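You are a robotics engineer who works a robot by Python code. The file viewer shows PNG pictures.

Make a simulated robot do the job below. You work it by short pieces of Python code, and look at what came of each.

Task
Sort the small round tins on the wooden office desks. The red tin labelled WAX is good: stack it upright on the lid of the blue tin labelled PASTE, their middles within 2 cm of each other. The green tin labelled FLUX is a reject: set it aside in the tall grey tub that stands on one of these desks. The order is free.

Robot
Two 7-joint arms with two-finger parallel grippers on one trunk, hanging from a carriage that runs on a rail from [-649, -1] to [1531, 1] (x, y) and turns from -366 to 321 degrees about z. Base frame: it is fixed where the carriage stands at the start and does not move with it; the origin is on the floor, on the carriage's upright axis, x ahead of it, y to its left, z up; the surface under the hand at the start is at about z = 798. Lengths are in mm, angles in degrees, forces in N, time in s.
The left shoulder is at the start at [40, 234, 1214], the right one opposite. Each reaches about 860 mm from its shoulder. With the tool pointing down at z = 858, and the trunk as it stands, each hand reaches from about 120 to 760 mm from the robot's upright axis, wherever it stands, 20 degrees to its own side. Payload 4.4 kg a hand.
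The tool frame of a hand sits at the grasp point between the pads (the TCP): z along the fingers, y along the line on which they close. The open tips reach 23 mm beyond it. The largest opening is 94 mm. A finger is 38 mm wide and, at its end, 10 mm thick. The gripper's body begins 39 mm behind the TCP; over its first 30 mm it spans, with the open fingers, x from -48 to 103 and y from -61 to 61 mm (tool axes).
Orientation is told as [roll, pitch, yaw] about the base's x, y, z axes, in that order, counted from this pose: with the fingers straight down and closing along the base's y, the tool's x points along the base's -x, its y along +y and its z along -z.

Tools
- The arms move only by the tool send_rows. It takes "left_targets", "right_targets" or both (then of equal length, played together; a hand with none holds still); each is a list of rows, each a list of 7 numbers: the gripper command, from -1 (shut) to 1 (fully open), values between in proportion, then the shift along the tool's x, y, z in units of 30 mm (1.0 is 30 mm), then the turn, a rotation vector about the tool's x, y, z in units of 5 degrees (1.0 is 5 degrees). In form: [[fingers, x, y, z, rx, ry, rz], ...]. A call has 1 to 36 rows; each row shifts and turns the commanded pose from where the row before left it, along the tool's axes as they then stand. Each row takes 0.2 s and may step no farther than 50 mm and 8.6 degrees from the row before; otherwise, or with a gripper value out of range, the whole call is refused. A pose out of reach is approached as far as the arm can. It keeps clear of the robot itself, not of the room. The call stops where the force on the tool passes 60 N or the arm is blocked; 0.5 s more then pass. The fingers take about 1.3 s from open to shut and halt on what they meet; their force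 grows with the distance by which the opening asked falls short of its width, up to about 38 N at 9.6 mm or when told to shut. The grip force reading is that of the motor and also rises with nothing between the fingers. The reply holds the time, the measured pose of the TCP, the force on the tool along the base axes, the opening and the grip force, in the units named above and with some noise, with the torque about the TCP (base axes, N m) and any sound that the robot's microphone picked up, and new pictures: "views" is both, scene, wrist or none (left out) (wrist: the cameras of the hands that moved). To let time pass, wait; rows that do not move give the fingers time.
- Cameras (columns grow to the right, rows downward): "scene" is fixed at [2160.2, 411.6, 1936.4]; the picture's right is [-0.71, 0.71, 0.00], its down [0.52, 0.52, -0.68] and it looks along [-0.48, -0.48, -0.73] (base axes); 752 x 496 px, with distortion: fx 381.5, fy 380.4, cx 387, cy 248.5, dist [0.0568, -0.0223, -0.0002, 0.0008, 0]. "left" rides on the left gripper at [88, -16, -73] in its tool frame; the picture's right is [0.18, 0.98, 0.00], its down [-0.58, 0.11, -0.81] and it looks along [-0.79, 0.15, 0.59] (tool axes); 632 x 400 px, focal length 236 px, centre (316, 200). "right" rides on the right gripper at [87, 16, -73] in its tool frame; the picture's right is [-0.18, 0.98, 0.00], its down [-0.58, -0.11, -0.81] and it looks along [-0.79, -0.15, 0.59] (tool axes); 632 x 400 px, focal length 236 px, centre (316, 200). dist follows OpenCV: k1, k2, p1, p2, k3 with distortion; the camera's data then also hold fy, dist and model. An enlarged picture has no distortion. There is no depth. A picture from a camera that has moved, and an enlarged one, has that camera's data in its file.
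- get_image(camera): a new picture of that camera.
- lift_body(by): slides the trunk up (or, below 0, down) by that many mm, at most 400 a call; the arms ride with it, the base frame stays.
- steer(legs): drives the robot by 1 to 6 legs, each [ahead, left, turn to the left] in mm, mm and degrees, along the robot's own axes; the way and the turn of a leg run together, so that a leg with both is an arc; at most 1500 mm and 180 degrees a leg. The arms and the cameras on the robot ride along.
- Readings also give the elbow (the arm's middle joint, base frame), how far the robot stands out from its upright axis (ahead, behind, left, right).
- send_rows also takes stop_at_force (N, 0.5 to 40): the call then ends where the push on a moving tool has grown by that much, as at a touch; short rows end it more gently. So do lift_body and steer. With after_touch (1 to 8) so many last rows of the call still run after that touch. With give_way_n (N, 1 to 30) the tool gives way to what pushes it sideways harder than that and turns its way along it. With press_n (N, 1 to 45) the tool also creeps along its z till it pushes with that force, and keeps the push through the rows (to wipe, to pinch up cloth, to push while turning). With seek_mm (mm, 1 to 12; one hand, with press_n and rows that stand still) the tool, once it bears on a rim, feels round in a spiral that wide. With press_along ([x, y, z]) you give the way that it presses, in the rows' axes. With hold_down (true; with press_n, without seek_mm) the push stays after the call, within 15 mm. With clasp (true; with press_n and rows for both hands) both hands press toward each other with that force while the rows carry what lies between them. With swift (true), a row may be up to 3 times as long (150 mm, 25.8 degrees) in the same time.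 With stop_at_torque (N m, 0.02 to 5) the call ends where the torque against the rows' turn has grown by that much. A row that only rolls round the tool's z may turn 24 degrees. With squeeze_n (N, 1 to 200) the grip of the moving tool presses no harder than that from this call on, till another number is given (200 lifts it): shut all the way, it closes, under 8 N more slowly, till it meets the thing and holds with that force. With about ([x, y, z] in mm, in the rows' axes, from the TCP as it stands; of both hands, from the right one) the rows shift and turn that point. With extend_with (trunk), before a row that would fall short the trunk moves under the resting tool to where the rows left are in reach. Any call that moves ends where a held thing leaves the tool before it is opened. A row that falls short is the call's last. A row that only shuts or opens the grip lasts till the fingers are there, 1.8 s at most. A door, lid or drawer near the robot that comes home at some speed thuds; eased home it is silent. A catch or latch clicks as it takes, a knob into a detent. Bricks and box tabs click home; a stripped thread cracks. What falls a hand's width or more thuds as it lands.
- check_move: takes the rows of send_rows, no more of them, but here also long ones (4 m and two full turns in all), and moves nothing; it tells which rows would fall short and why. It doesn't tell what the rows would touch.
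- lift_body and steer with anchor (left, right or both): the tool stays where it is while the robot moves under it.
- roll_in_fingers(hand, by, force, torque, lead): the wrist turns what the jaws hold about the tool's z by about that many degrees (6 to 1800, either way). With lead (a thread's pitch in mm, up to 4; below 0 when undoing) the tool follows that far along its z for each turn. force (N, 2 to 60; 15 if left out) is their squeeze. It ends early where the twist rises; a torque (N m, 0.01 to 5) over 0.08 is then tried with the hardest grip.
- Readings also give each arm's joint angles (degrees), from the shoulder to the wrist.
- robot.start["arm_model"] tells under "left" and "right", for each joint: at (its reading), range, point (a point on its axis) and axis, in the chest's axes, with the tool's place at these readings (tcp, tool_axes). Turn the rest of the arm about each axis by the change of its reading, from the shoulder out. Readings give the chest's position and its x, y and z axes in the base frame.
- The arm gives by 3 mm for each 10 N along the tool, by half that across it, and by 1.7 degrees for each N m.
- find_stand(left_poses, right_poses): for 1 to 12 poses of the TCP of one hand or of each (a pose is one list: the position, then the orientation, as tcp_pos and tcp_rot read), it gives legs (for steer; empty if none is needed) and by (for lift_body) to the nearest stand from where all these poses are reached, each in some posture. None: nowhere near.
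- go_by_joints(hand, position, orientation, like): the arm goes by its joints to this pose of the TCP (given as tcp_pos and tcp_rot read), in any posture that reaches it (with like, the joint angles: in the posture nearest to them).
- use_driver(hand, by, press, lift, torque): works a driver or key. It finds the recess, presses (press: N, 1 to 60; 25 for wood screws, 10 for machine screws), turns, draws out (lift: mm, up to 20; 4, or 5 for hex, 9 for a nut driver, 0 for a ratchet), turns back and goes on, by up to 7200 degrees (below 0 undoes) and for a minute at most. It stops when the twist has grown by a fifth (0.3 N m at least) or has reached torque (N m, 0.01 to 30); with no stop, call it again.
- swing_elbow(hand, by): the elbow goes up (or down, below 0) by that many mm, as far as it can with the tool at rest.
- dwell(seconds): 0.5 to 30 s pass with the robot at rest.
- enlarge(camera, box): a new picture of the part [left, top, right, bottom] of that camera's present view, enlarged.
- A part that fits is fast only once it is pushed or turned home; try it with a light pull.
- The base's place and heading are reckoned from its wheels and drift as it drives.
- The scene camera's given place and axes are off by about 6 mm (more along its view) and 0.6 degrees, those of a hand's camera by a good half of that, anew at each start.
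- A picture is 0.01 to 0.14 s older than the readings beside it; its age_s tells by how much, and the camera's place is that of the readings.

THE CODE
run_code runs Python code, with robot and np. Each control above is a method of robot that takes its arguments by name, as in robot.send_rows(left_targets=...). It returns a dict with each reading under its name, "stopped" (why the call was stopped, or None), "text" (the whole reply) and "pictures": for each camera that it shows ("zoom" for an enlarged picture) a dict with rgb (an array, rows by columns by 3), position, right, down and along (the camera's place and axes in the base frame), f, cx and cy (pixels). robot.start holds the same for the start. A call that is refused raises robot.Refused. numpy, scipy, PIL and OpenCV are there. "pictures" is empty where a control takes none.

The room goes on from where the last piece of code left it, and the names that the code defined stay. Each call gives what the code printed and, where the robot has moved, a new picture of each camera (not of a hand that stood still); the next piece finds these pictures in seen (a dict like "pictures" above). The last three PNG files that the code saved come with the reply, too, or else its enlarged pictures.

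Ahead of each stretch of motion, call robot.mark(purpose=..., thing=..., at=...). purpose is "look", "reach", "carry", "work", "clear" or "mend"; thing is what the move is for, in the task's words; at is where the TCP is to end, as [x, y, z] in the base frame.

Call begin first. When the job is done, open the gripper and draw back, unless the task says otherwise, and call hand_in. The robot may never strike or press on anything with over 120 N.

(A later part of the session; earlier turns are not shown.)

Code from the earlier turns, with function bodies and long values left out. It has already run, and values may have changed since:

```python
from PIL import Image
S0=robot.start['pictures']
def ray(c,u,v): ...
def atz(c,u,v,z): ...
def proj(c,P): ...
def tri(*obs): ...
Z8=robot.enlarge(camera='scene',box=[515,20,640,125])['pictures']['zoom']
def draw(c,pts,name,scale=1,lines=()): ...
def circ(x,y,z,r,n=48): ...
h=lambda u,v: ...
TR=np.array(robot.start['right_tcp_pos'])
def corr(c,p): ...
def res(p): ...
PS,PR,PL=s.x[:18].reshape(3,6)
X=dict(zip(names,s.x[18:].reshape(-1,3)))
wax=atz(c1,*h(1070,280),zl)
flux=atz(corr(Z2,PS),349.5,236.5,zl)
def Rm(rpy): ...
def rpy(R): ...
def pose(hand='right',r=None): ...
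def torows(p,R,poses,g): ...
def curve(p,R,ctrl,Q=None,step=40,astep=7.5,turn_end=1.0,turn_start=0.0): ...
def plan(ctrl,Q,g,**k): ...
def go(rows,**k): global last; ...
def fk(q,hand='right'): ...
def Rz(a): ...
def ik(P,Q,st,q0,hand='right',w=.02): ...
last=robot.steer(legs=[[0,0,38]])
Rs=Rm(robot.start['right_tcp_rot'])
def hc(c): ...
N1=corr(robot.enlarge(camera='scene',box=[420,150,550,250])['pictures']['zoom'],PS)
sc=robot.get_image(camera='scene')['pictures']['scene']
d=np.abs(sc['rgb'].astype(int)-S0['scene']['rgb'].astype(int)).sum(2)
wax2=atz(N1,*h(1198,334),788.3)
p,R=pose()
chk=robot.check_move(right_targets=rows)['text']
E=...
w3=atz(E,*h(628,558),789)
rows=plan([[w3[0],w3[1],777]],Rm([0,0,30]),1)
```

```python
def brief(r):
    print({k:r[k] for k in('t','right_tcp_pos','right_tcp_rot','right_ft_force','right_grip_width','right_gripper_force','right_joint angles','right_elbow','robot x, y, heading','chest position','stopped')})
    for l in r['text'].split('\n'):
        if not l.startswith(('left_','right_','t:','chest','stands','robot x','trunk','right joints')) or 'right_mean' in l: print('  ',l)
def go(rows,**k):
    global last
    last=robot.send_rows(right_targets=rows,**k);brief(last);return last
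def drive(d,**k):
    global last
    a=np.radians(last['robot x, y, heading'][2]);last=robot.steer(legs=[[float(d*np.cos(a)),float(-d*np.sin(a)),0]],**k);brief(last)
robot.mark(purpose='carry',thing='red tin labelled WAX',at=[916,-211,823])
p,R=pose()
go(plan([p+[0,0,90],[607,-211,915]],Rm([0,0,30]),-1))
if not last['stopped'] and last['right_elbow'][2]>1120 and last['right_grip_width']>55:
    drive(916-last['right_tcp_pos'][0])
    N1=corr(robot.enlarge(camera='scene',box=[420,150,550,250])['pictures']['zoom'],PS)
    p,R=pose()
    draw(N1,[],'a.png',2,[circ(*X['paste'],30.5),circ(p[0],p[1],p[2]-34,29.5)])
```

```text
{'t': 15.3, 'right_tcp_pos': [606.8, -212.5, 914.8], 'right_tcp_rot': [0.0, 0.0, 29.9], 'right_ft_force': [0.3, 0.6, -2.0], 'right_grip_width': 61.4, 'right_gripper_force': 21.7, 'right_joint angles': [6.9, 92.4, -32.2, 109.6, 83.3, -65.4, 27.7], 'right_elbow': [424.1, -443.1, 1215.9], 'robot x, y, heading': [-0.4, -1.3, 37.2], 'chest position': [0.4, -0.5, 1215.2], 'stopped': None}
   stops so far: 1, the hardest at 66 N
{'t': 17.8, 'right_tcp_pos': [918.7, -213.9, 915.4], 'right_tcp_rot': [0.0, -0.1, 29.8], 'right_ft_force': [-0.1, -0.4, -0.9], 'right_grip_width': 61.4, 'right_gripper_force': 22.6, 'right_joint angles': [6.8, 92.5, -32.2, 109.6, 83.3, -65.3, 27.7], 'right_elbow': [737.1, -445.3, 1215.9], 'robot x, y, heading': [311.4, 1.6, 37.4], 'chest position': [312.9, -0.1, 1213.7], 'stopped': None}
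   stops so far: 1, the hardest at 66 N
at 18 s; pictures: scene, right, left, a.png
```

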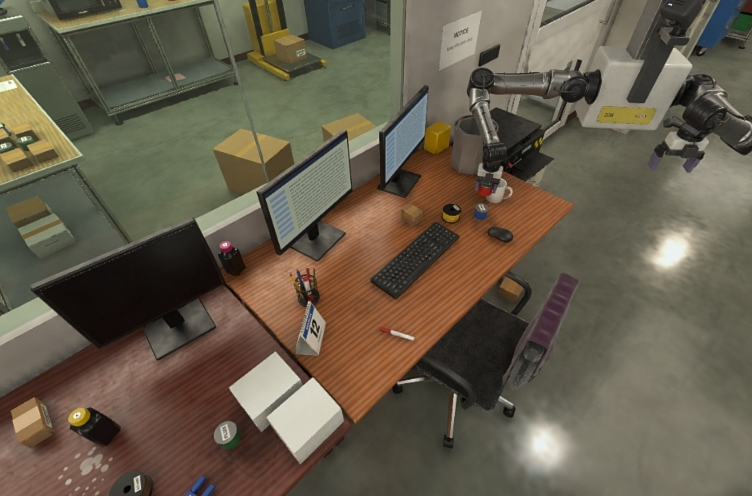

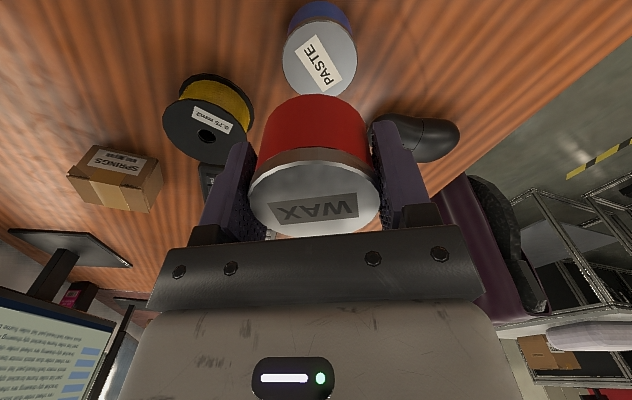

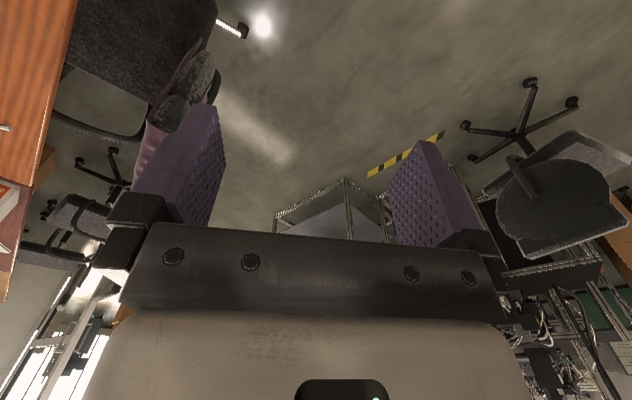

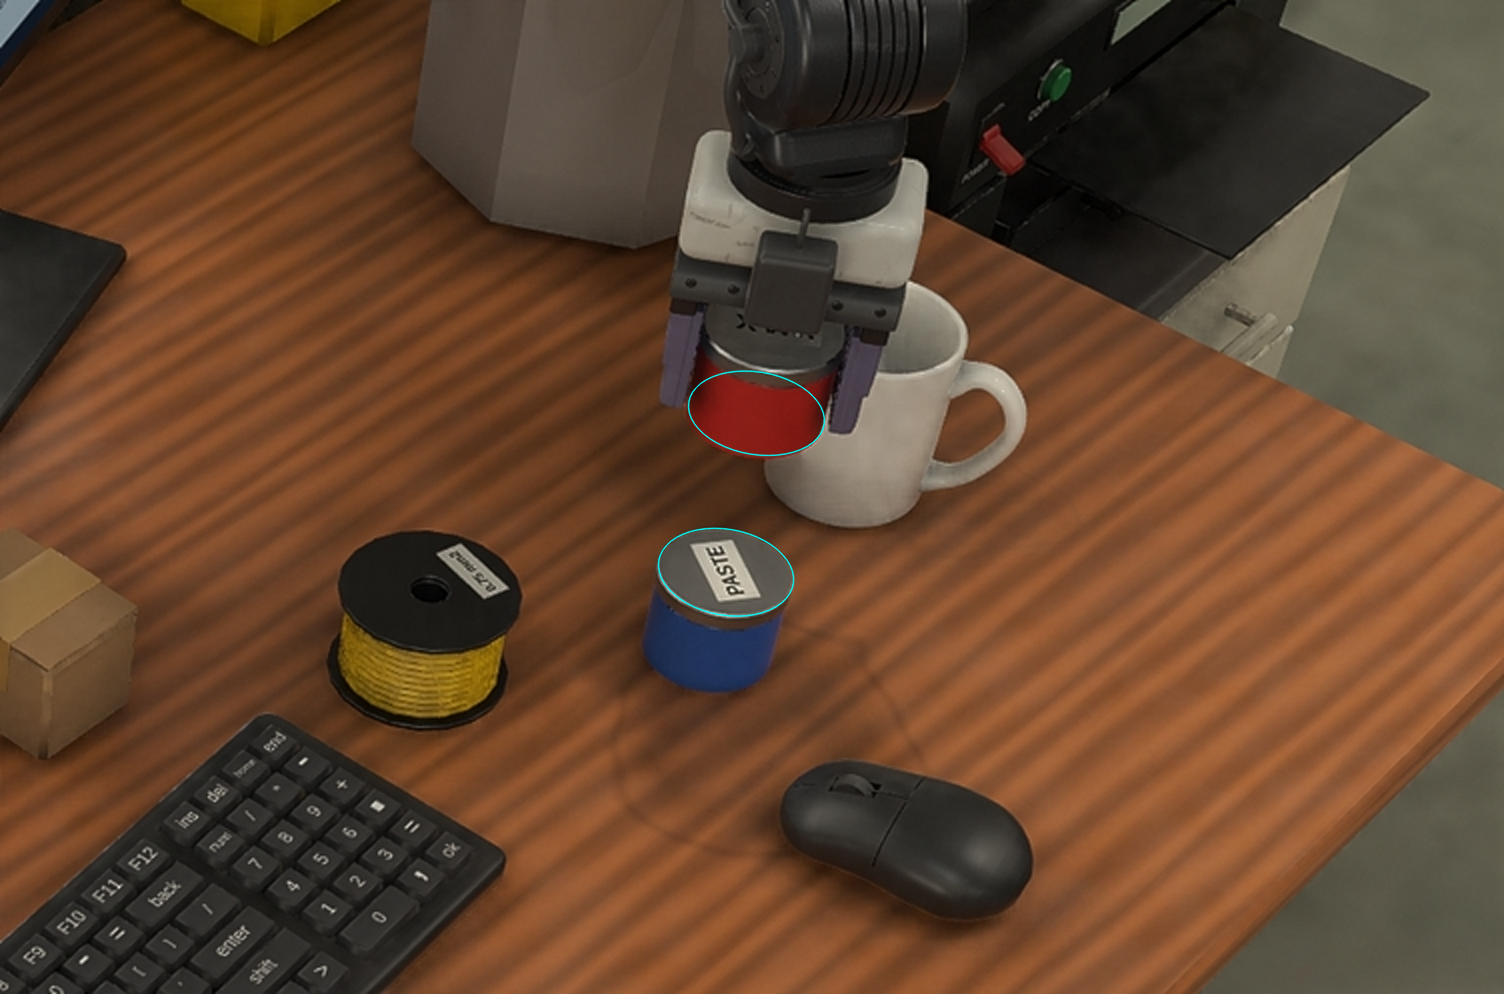

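```python
b=atz(hc(seen['right']),319,63,789);b2=atz(N1,*h(725,571),789);print(b,b2)
tb=(b+b2)/2
go(plan([[tb[0],tb[1],870],[tb[0],tb[1],840]],Rm([0,0,30]),-1,step=30))
def bluec(c):
    a=c['rgb'].astype(int);m=(a[...,2]>a[...,0]+40)&(a[...,2]>a[...,1]+30);m[:200]=0;v,u=np.nonzero(m);return u.mean(),np.percentile(v,99)
N2=robot.enlarge(camera='scene',box=[420,150,550,250])['pictures']['zoom']
print(bluec(N1),bluec(N2))
if not last['stopped'] and np.hypot(*(np.array(bluec(N1))-bluec(N2)))<5:
    p,R=pose();e=np.array([tb[0],tb[1],817])
    go(torows(p,R,[(np.r_[p[:2]+(e-p)[:2]*min(1,3*f),p[2]+(e-p)[2]*f],Rm([0,0,30])) for f in np.linspace(0,1,10)[1:]],-1),stop_at_force=3)
N2=corr(robot.enlarge(camera='scene',box=[420,150,550,250])['pictures']['zoom'],PS);draw(N2,[],'a.png',2)
```

```text
[ 915.5 -211.2  789. ] [ 916.  -211.9  789. ]
{'t': 19.1, 'right_tcp_pos': [915.2, -210.6, 839.5], 'right_tcp_rot': [0.0, -0.1, 29.8], 'right_ft_force': [0.8, 0.3, -1.0], 'right_grip_width': 61.4, 'right_gripper_force': 22.2, 'right_joint angles': [4.9, 83.2, -34.6, 104.2, 74.7, -63.4, 27.7], 'right_elbow': [736.2, -437.4, 1158.4], 'robot x, y, heading': [311.8, 1.6, 37.4], 'chest position': [313.1, 0.2, 1213.7], 'stopped': None}
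   stops so far: 1, the hardest at 66 N
(np.float64(354.89239332096474), np.float64(343.0)) (np.float64(354.9193846153846), np.float64(343.0))
{'t': 21.2, 'right_tcp_pos': [917.8, -211.0, 824.6], 'right_tcp_rot': [-0.1, -0.1, 30.4], 'right_ft_force': [-0.1, 0.5, -0.5], 'right_grip_width': 61.4, 'right_gripper_force': 21.8, 'right_joint angles': [5.0, 81.3, -35.1, 102.3, 73.3, -63.2, 26.4], 'right_elbow': [734.8, -435.9, 1139.1], 'robot x, y, heading': [311.8, 1.6, 37.4], 'chest position': [313.3, 0.1, 1213.7], 'stopped': "stopped in row 8 (right hand): the force on the tool changed by as much as was asked; the commanded pose now lies on the row's line, as far along as the tool got"}
   stops so far: 1, the hardest at 66 N
   stopped in row 8 (right hand): the force on the tool changed by as much as was asked; the commanded pose now lies on the row's line, as far along as the tool got
at 21 s; pictures: scene, right, a.png
```

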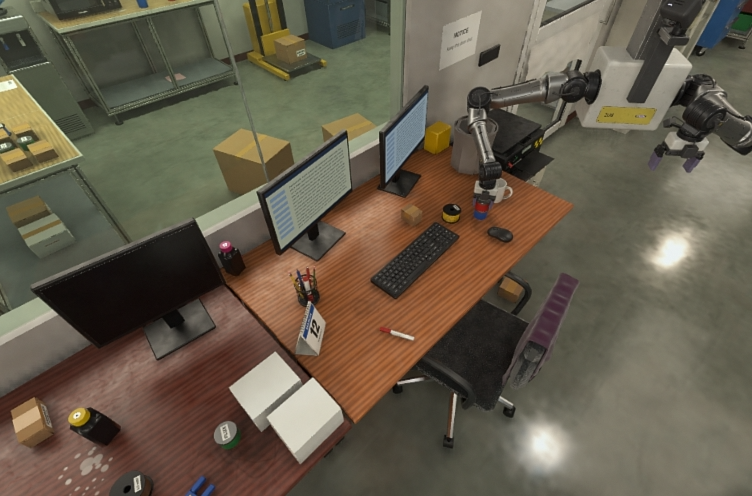

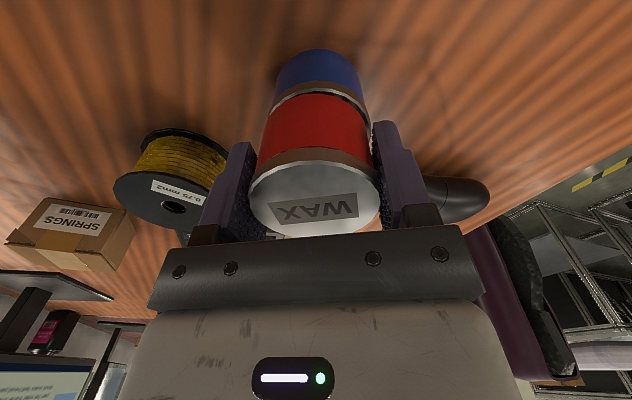

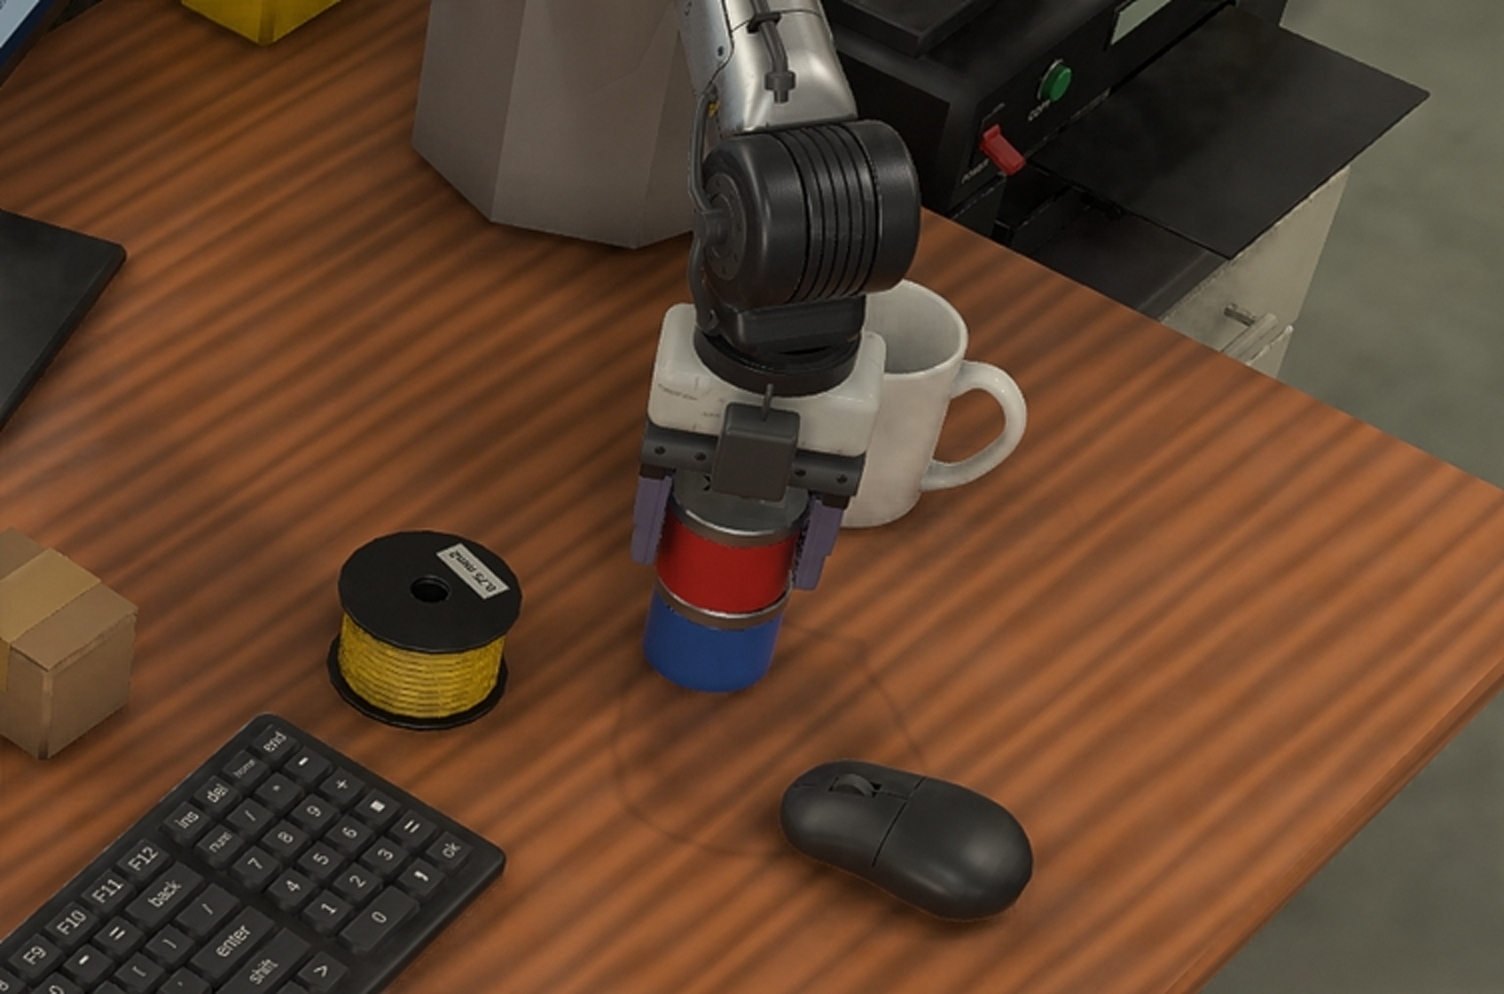

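```python
import itertools
def boxl(c,ax,hs):
    c=np.array(c,float);ax=np.array(ax,float);L=[]
    for k in range(3):
        i,j=[a for a in range(3) if a!=k]
        for s in(-1,1): L.append(np.array([c+s*hs[k]*ax[k]+a*hs[i]*ax[i]+b*hs[j]*ax[j] for a,b in[(-1,-1),(1,-1),(1,1),(-1,1)]]))
    return L
I=np.eye(3);CA=np.array([[-0.18,0.98,0],[-0.58,-0.11,-0.81],[-0.79,-0.15,0.59]])
parts={'rail':([0,0,-49],I,[16,50,10]),'body':([0,0,-79],I,[28,50,21]),'box':([-33,0,-63],I,[15,17,22]),'cam':(np.array([87,16,-73])-CA[2]*13,CA,[12,12,12])}
def lines(p,R): return [p+l@R.T for v in parts.values() for l in boxl(*v)]
c8=corr(Z8,PS);c8=dict(c8);c8['rgb']=c8['rgb'][0:250,120:360];c8['cx']-=120
draw(c8,[],'a.png',4,lines(TR,Rs))
draw(c8,[],'b.png',4)
draw(N2,[],'c.png',2,lines(*pose()))
```

```text
at 21 s; pictures: a.png, b.png, c.png
```

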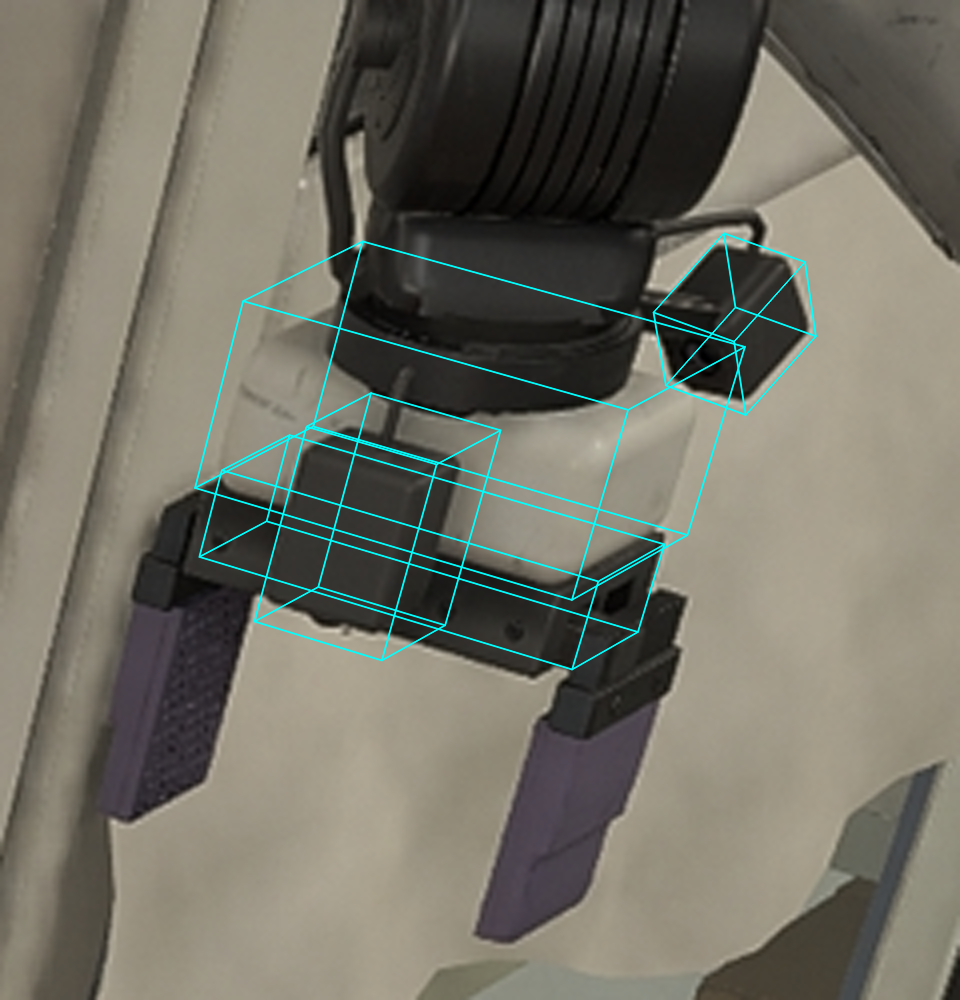

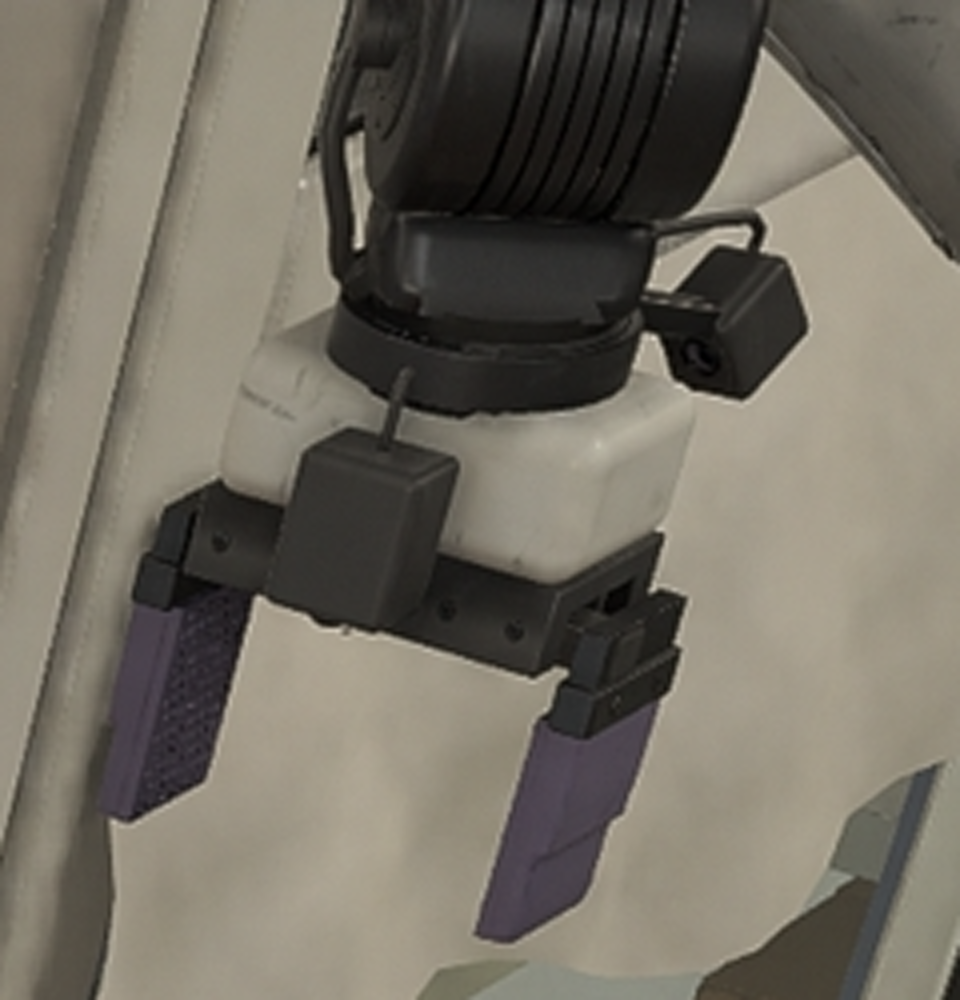

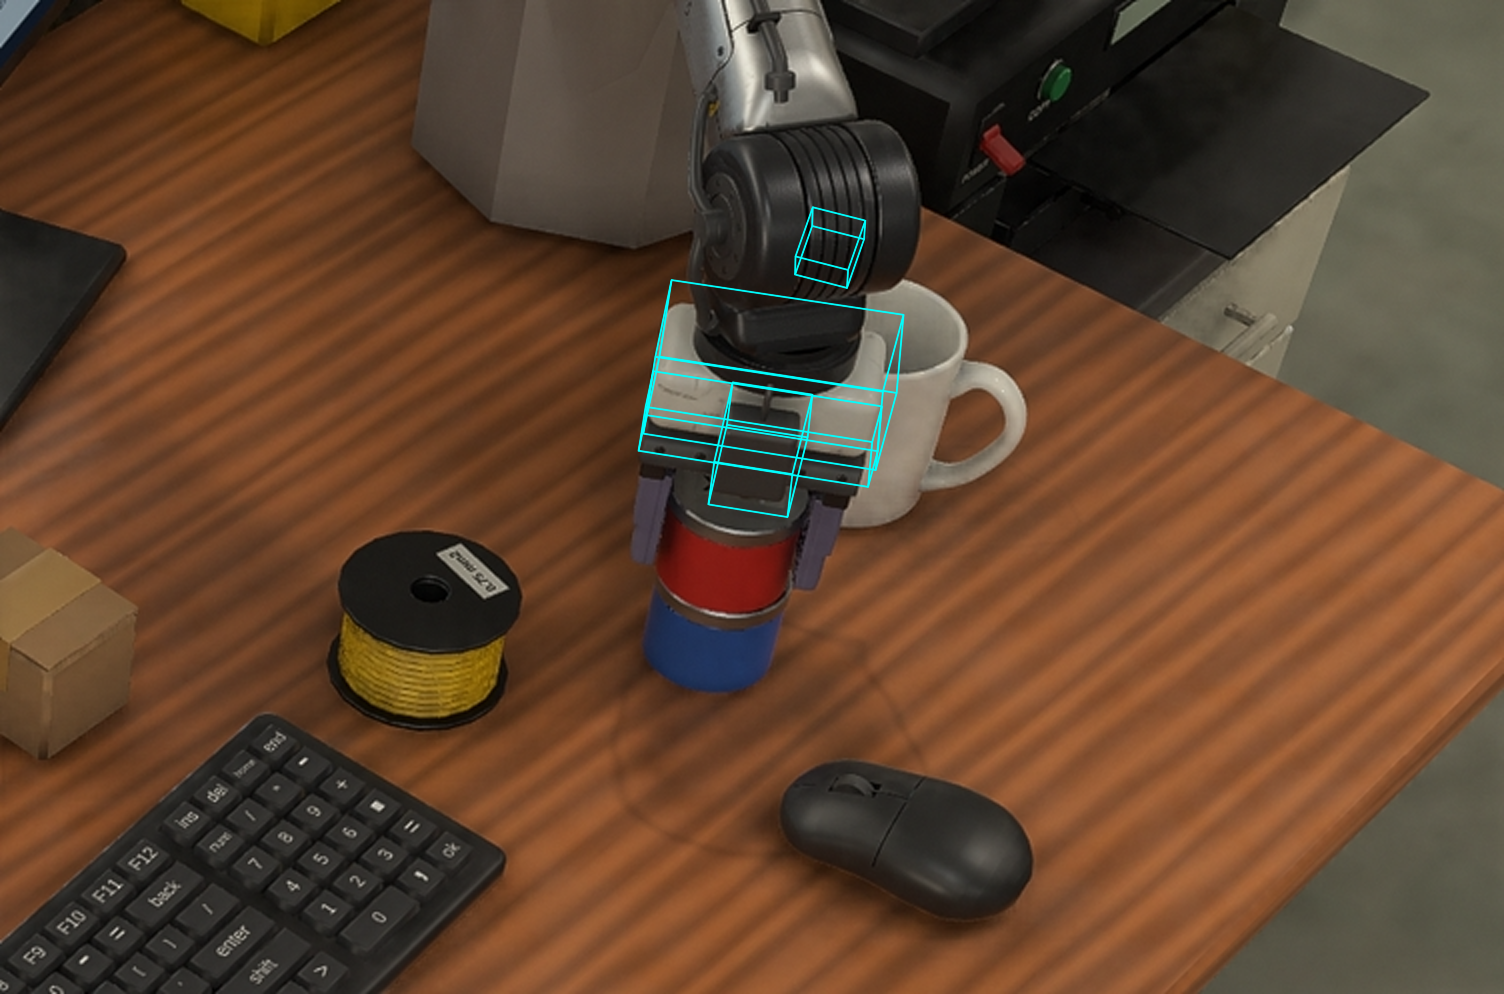

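```python
parts={'rail':([0,0,-49],I,[24,48,10]),'body':([0,0,-75],I,[27,48,17]),'box':([-35,0,-66],I,[13,17,19]),'cam':(np.array([87,16,-73])-CA[2]*13,CA,[12,12,12]),'f1':([0,42,-12],I,[19,10,35]),'f2':([0,-42,-12],I,[19,10,35]),'arm':([60,10,-82],I,[32,9,6])}
def cloud(j7=0):
    P=[]
    for c,ax,hs in parts.values():
        g=np.array(list(itertools.product(*[np.linspace(-x,x,max(3,int(x/3))) for x in hs])));g=g[(np.abs(np.abs(g)-hs)<1e-6).any(1)];P.append(np.array(c)+g@ax)
    for z in(-95,-105,-115,-125):P.append(circ(0,0,z,36,24))
    a=np.linspace(0,2*np.pi,36)
    for y in np.linspace(-45,45,9): P.append(np.stack([42*np.cos(a),y+0*a,-162+42*np.sin(a)],1)@Rz(j7).T)
    return np.vstack(P)
TC=np.array([622.5,-493.5]);NA=np.radians(3.7+22.5+45*np.arange(8));NN=np.stack([np.cos(NA),np.sin(NA)],1)
def clear(W,TC=TC,top=961):
    q=W[:,:2]-TC;a=78.3-(q@NN.T).max(1);r=np.linalg.norm(q,axis=1)
    def sd(a,b): return np.where((a>0)&(b>0),np.hypot(a,b),np.maximum(a,b))
    return np.minimum(sd(np.maximum(a,r-100),W[:,2]-top),sd(np.maximum(98-r,r-109),W[:,2]-top-5))
C=cloud()
def Rt(yaw,t): return Rm([0,t,yaw])
print(Rt(0,20)[:,0],Rt(0,20)[:,2])
def best(R,C,m=7):
    W0=C@R.T;out=[]
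    for dx in np.arange(-40,41,4):
        for dy in np.arange(-16,17,4):
            off=Rz(rpy(R)[2])@[dx,dy,0]
            lo,hi=820,960
            for _ in range(7):
                z=(lo+hi)/2
                if clear(W0+off+[*TC,z]).min()>m: hi=z
                else: lo=z
            out.append((hi,dx,dy))
    return min(out)
for t in(0,10,15,20,24,28,32,38):
    print(t,[(y,best(Rt(y,t),C)) for y in(3.7,10,26)])
```

```text
[-0.9  0.   0.3] [-0.3  0.  -0.9]
0 [(3.7, (897.65625, np.int64(-28), np.int64(-4))), (10, (897.65625, np.int64(-24), np.int64(4))), (26, (899.84375, np.int64(-24), np.int64(0)))]
10 [(3.7, (890.0, np.int64(-32), np.int64(0))), (10, (888.90625, np.int64(4), np.int64(-12))), (26, (888.90625, np.int64(4), np.int64(-8)))]
15 [(3.7, (882.34375, np.int64(-12), np.int64(-8))), (10, (882.34375, np.int64(-12), np.int64(-8))), (26, (881.25, np.int64(0), np.int64(0)))]
20 [(3.7, (876.875, np.int64(-20), np.int64(-4))), (10, (875.78125, np.int64(-8), np.int64(-8))), (26, (875.78125, np.int64(-8), np.int64(-4)))]
24 [(3.7, (870.3125, np.int64(-12), np.int64(-8))), (10, (869.21875, np.int64(-12), np.int64(-8))), (26, (869.21875, np.int64(-12), np.int64(0)))]
28 [(3.7, (868.125, np.int64(-20), np.int64(-4))), (10, (868.125, np.int64(-20), np.int64(0))), (26, (865.9375, np.int64(-20), np.int64(0)))]
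32 [(3.7, (872.5, np.int64(-24), np.int64(0))), (10, (875.78125, np.int64(-24), np.int64(0))), (26, (884.53125, np.int64(-20), np.int64(0)))]
38 [(3.7, (895.46875, np.int64(-24), np.int64(0))), (10, (927.1875, np.int64(-20), np.int64(0))), (26, (929.375, np.int64(-16), np.int64(0)))]
at 21 s; pictures: none, as the robot has not moved
```

```python
p,R=pose();q=np.array(last['right_joint angles'])
for yaw in(20,30,45):
  for xc in(100,200,280):
    o=np.array([312-1528,0,0]);o2=np.array([312-xc,0,0])
    ps=[(p+[0,0,70],R),(o+[2220,-163,965],Rt(yaw,25)),(o+[2220,-163,795],Rt(yaw,25)),(o+[2180,-200,1060],Rt(yaw,25)),(o2+[612,-490,1060],Rt(-19,25)),(o2+[612,-490,868],Rt(-19,25))]
    print(yaw,xc,robot.check_move(right_targets=torows(p,R,ps,1))['text'])
  print(ik([2220,-163,795],Rt(yaw,25),(1528,37.4,1214),q),ik([2220,-163,965],Rt(yaw,25),(1528,37.4,1214),q))
for xc in(100,200,280): print(xc,ik([612,-490,868],Rt(-19,25),(xc,37.4,1214),q))
```

```text
20 100 every row is in reach
20 200 every row is in reach
20 280 every row is in reach
(array([ 38.2,  53.1, -44.9,  58. ,  71.5, -99.6,  13.3]), 0.0, array([2008.9, -287.9, 1037.2])) (array([  48.3,   64.7,  -44.8,   75.8,   82.2, -115. ,   23.8]), 0.0, array([2020.5, -332.8, 1110.7]))
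30 100 every row is in reach
30 200 every row is in reach
30 280 every row is in reach
(array([ 38.8,  53.2, -46.9,  59.6,  68.8, -99.8,   5.6]), 0.0, array([2010. , -287.1, 1038.6])) (array([  50.7,   65. ,  -48.9,   77.1,   80.2, -115. ,   15.1]), 0.0, array([2022.9, -331.6, 1116.2]))
45 100 every row is in reach
45 200 every row is in reach
45 280 every row is in reach
(array([ 39.3,  53.9, -49.8,  63. ,  64.7, -99.3,  -5.4]), 0.0, array([2010.5, -289.4, 1041. ])) (array([  52.2,   65.4,  -52.1,   80. ,   75.9, -115. ,    2.1]), 0.0, array([2024. , -331.6, 1119.8]))
100 (array([ 13.2, 104.8, -80.3,  82.1, 139.1, -56.8,   6.7]), 0.0, array([ 491. , -461.9, 1279.1]))
200 (array([ 23.2, 112.1, -98.5,  98.9, 136. , -44.1,   6.5]), 0.0, array([ 553.4, -476.2, 1315.5]))
280 (array([  30.8,  116.9, -112.3,  108.7,  129.4,  -35.8,    7.5]), 0.0, array([ 598.3, -488.5, 1331.4]))
at 21 s; pictures: scene
```

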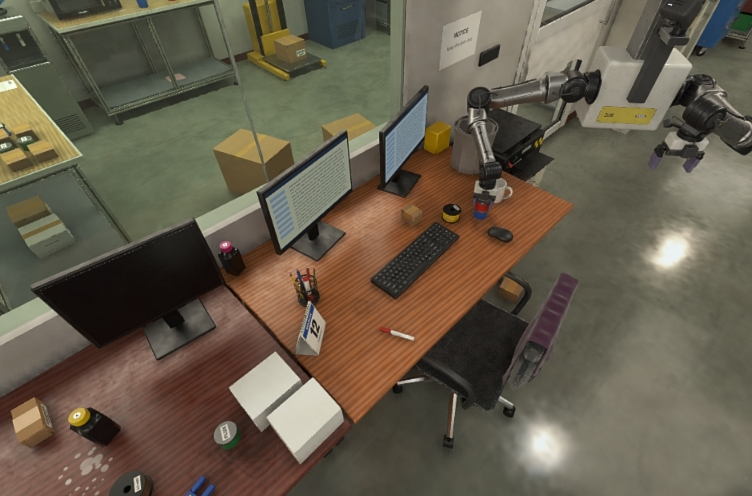

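```python
robot.mark(purpose='clear',thing='red tin labelled WAX',at=[1000,-165,970])
go([[1,0,0,0,0,0,0]])
p,R=pose()
rows=plan([p+[0,0,90],p+[10,5,140],[1000,-165,970]],Rt(30,15),1,turn_start=.3)
chk=robot.check_move(right_targets=rows)['text'];print(chk)
if 'every row' in chk and last['right_grip_width']>90:
    go(rows)
    N2=corr(robot.enlarge(camera='scene',box=[420,150,550,250])['pictures']['zoom'],PS);draw(N2,[],'a.png',2)
    if not last['stopped'] and last['right_elbow'][1]>-420 and last['right_elbow'][2]>1050:
        robot.mark(purpose='reach',thing='green tin labelled FLUX',at=[2220,-163,796])
        drive(1520-last['robot x, y, heading'][0])
```

```text
{'t': 22.1, 'right_tcp_pos': [917.8, -211.0, 824.6], 'right_tcp_rot': [-0.1, -0.1, 30.4], 'right_ft_force': [0.5, 0.2, -0.2], 'right_grip_width': 94.2, 'right_gripper_force': 0.2, 'right_joint angles': [5.0, 81.3, -35.1, 102.3, 73.3, -63.2, 26.4], 'right_elbow': [734.8, -435.9, 1139.1], 'robot x, y, heading': [311.8, 1.6, 37.4], 'chest position': [313.3, 0.1, 1213.7], 'stopped': None}
   right_mean force: [-0.03, 0.23, -0.08]
   stops so far: 1, the hardest at 66 N
every row is in reach
{'t': 24.0, 'right_tcp_pos': [998.4, -164.2, 970.4], 'right_tcp_rot': [-0.1, 15.5, 29.8], 'right_ft_force': [-0.7, -0.8, 0.2], 'right_grip_width': 94.2, 'right_gripper_force': 0.0, 'right_joint angles': [40.5, 68.0, -36.8, 86.0, 77.6, -109.3, 17.6], 'right_elbow': [791.1, -358.4, 1109.1], 'robot x, y, heading': [311.8, 1.6, 37.4], 'chest position': [313.3, 0.3, 1213.6], 'stopped': None}
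   stops so far: 1, the hardest at 66 N
{'t': 30.4, 'right_tcp_pos': [2200.1, -184.2, 970.3], 'right_tcp_rot': [-0.1, 15.5, 28.1], 'right_ft_force': [-0.5, 0.4, 0.9], 'right_grip_width': 94.2, 'right_gripper_force': 0.1, 'right_joint angles': [40.4, 68.0, -36.7, 86.0, 77.5, -109.2, 17.6], 'right_elbow': [1984.9, -372.4, 1110.7], 'robot x, y, heading': [1518.8, -1.1, 35.4], 'chest position': [1518.6, 0.9, 1214.2], 'stopped': None}
   stops so far: 1, the hardest at 66 N
at 30 s; pictures: scene, right, left, a.png
```

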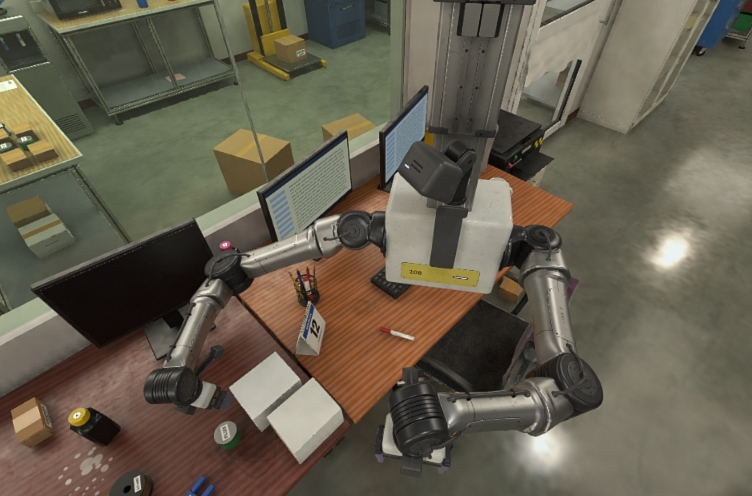

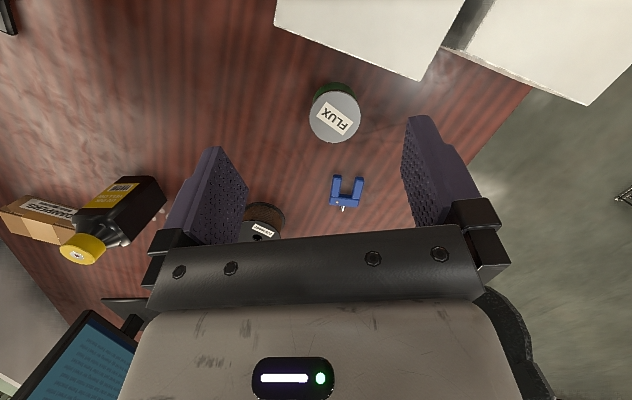

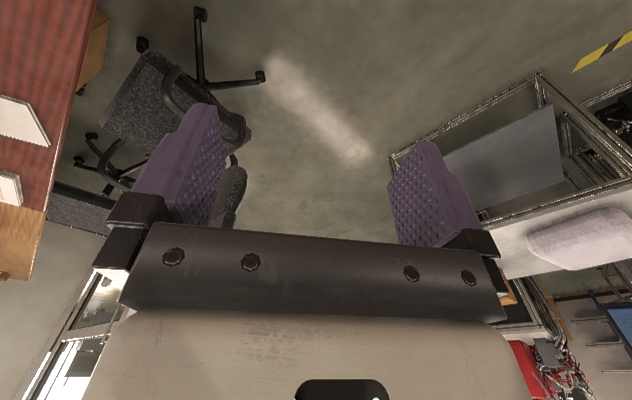

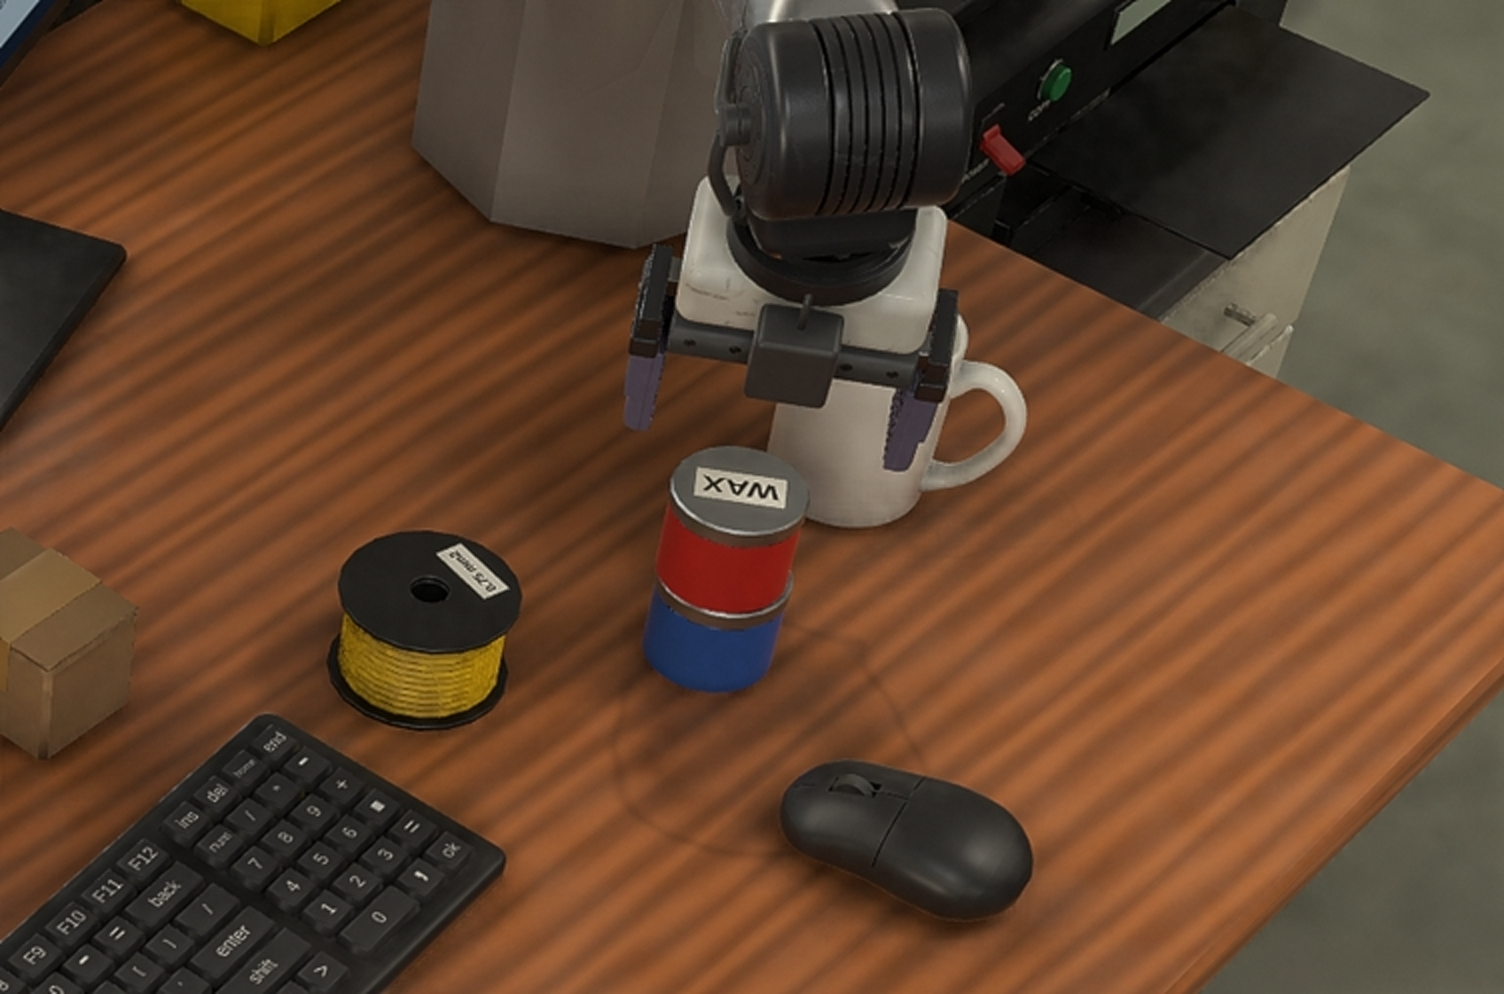

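```python
E=hc(robot.enlarge(camera='right',box=[260,10,480,150])['pictures']['zoom'])
draw(E,[flux],'a.png',2,[circ(flux[0],flux[1],789,30.5),circ(flux[0],flux[1],741,29.5)])
N3=corr(robot.enlarge(camera='scene',box=[130,335,320,460])['pictures']['zoom'],PS)
draw(N3,[],'b.png',2,lines(*pose())+[circ(flux[0],flux[1],790.6,30.5)])
```

```text
at 30 s; pictures: a.png, b.png
```

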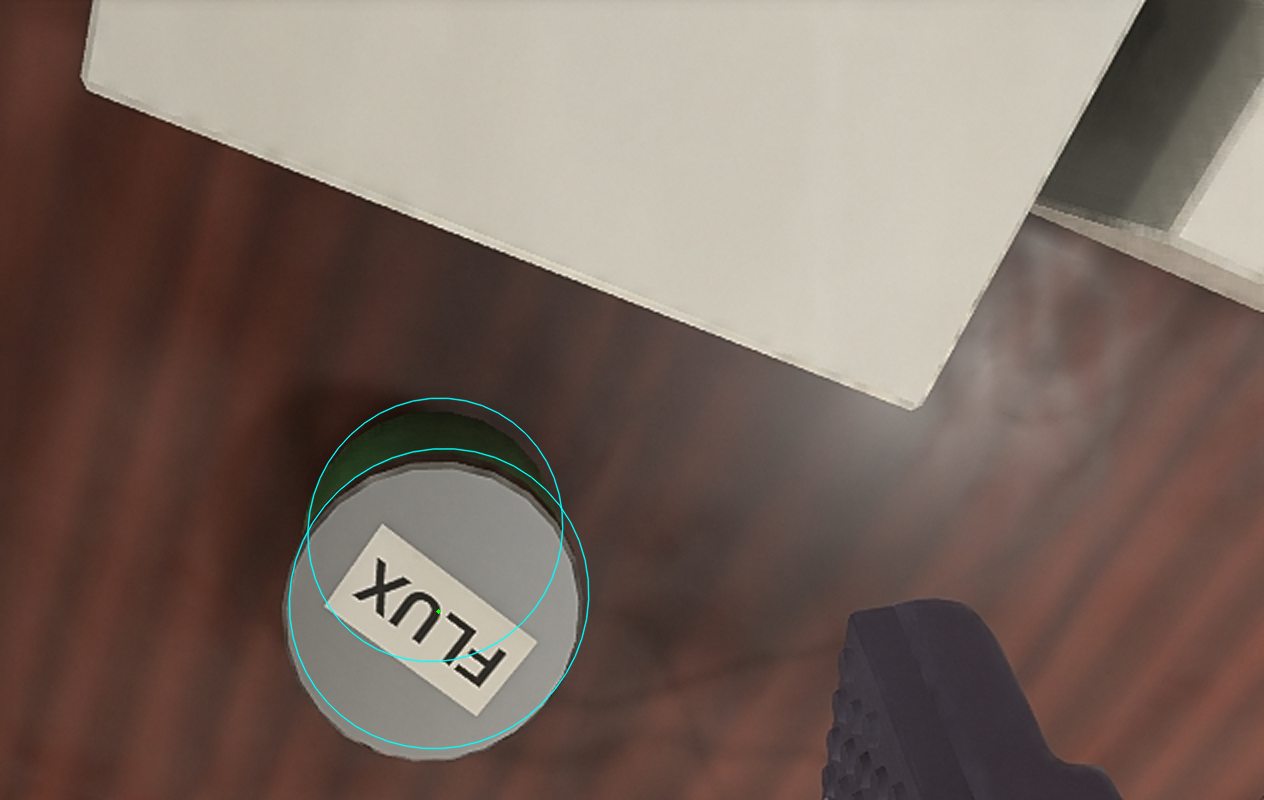

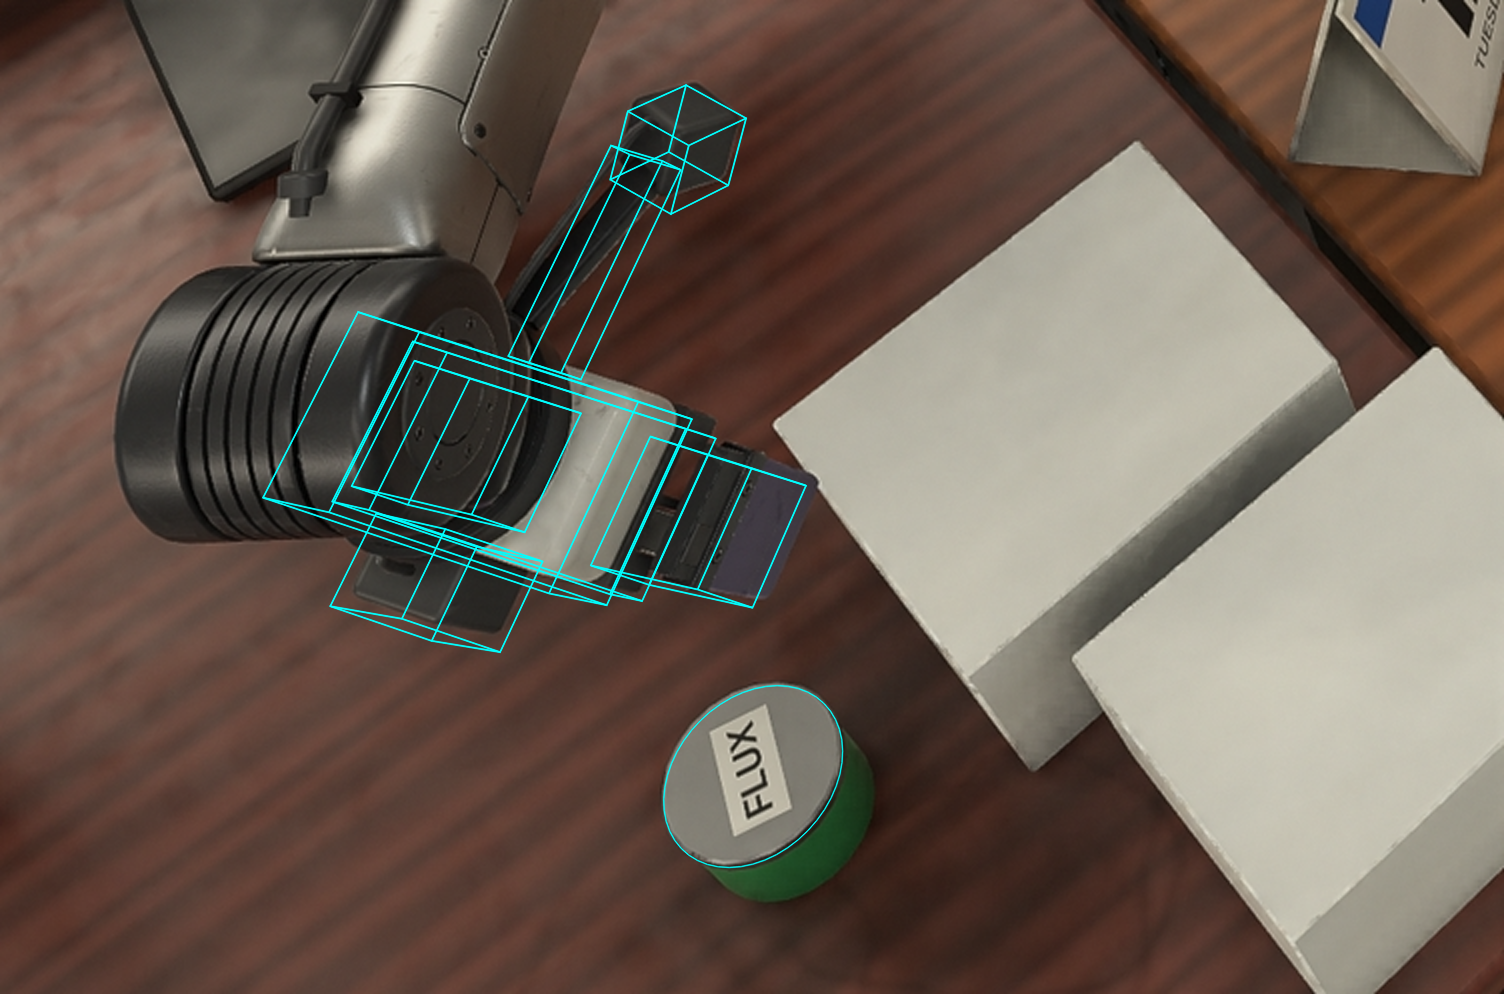

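```python
f2=atz(E,*h(431,622),789);print(f2,tri((E,*h(431,622)),(N3,*h(751,771))))
print(tri((E,*h(916,407)),(N3,*h(970,680))),tri((E,*h(86,88)),(N3,*h(775,425))))
Qg=Rt(28,25);G=np.array([f2[0],f2[1],796.])
Co=np.vstack([C,np.array(list(itertools.product([-19,19],[-61,61],[23,0,-20,-50])))])
W=G+Co@Qg.T;print('min x below 850',W[W[:,2]<850][:,0].min(),'min z over box',W[W[:,0]<2160][:,2].min())
p,R=pose()
a=curve(p,R,[G+[0,0,90],G+[0,0,40]],Qg,step=35);b_=curve(*a[-1],[G])
chk=robot.check_move(right_targets=torows(p,R,a+b_,1))['text'];print(chk)
if 'every row' in chk:
    robot.mark(purpose='reach',thing='green tin labelled FLUX',at=[float(x) for x in G])
    go(torows(p,R,a,1))
    E=hc(robot.enlarge(camera='right',box=[210,70,430,210])['pictures']['zoom'])
    draw(E,[f2],'a.png',2,[circ(*f2,30.5),circ(f2[0],f2[1],741,29.5)])
```

```text
[2223.1 -163.5  789. ] (array([2220.7, -163.8,  793.5]), [0.9, 0.9])
(array([2150.5, -113.1,  840.4]), [1.7, 1.7]) (array([2151.2, -239.5,  845.4]), [1.4, 1.4])
min x below 850 2170.626471052869 min z over box 893.0161032126022
every row is in reach
{'t': 32.0, 'right_tcp_pos': [2222.2, -163.5, 835.8], 'right_tcp_rot': [-0.1, 25.0, 28.0], 'right_ft_force': [0.6, 0.0, 0.1], 'right_grip_width': 94.2, 'right_gripper_force': 0.0, 'right_joint angles': [44.5, 53.0, -48.4, 59.7, 69.5, -104.3, 6.9], 'right_elbow': [2006.0, -289.1, 1055.4], 'robot x, y, heading': [1518.9, -1.1, 35.4], 'chest position': [1518.6, 1.2, 1213.8], 'stopped': None}
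   stops so far: 1, the hardest at 66 N
at 32 s; pictures: scene, right, a.png
```

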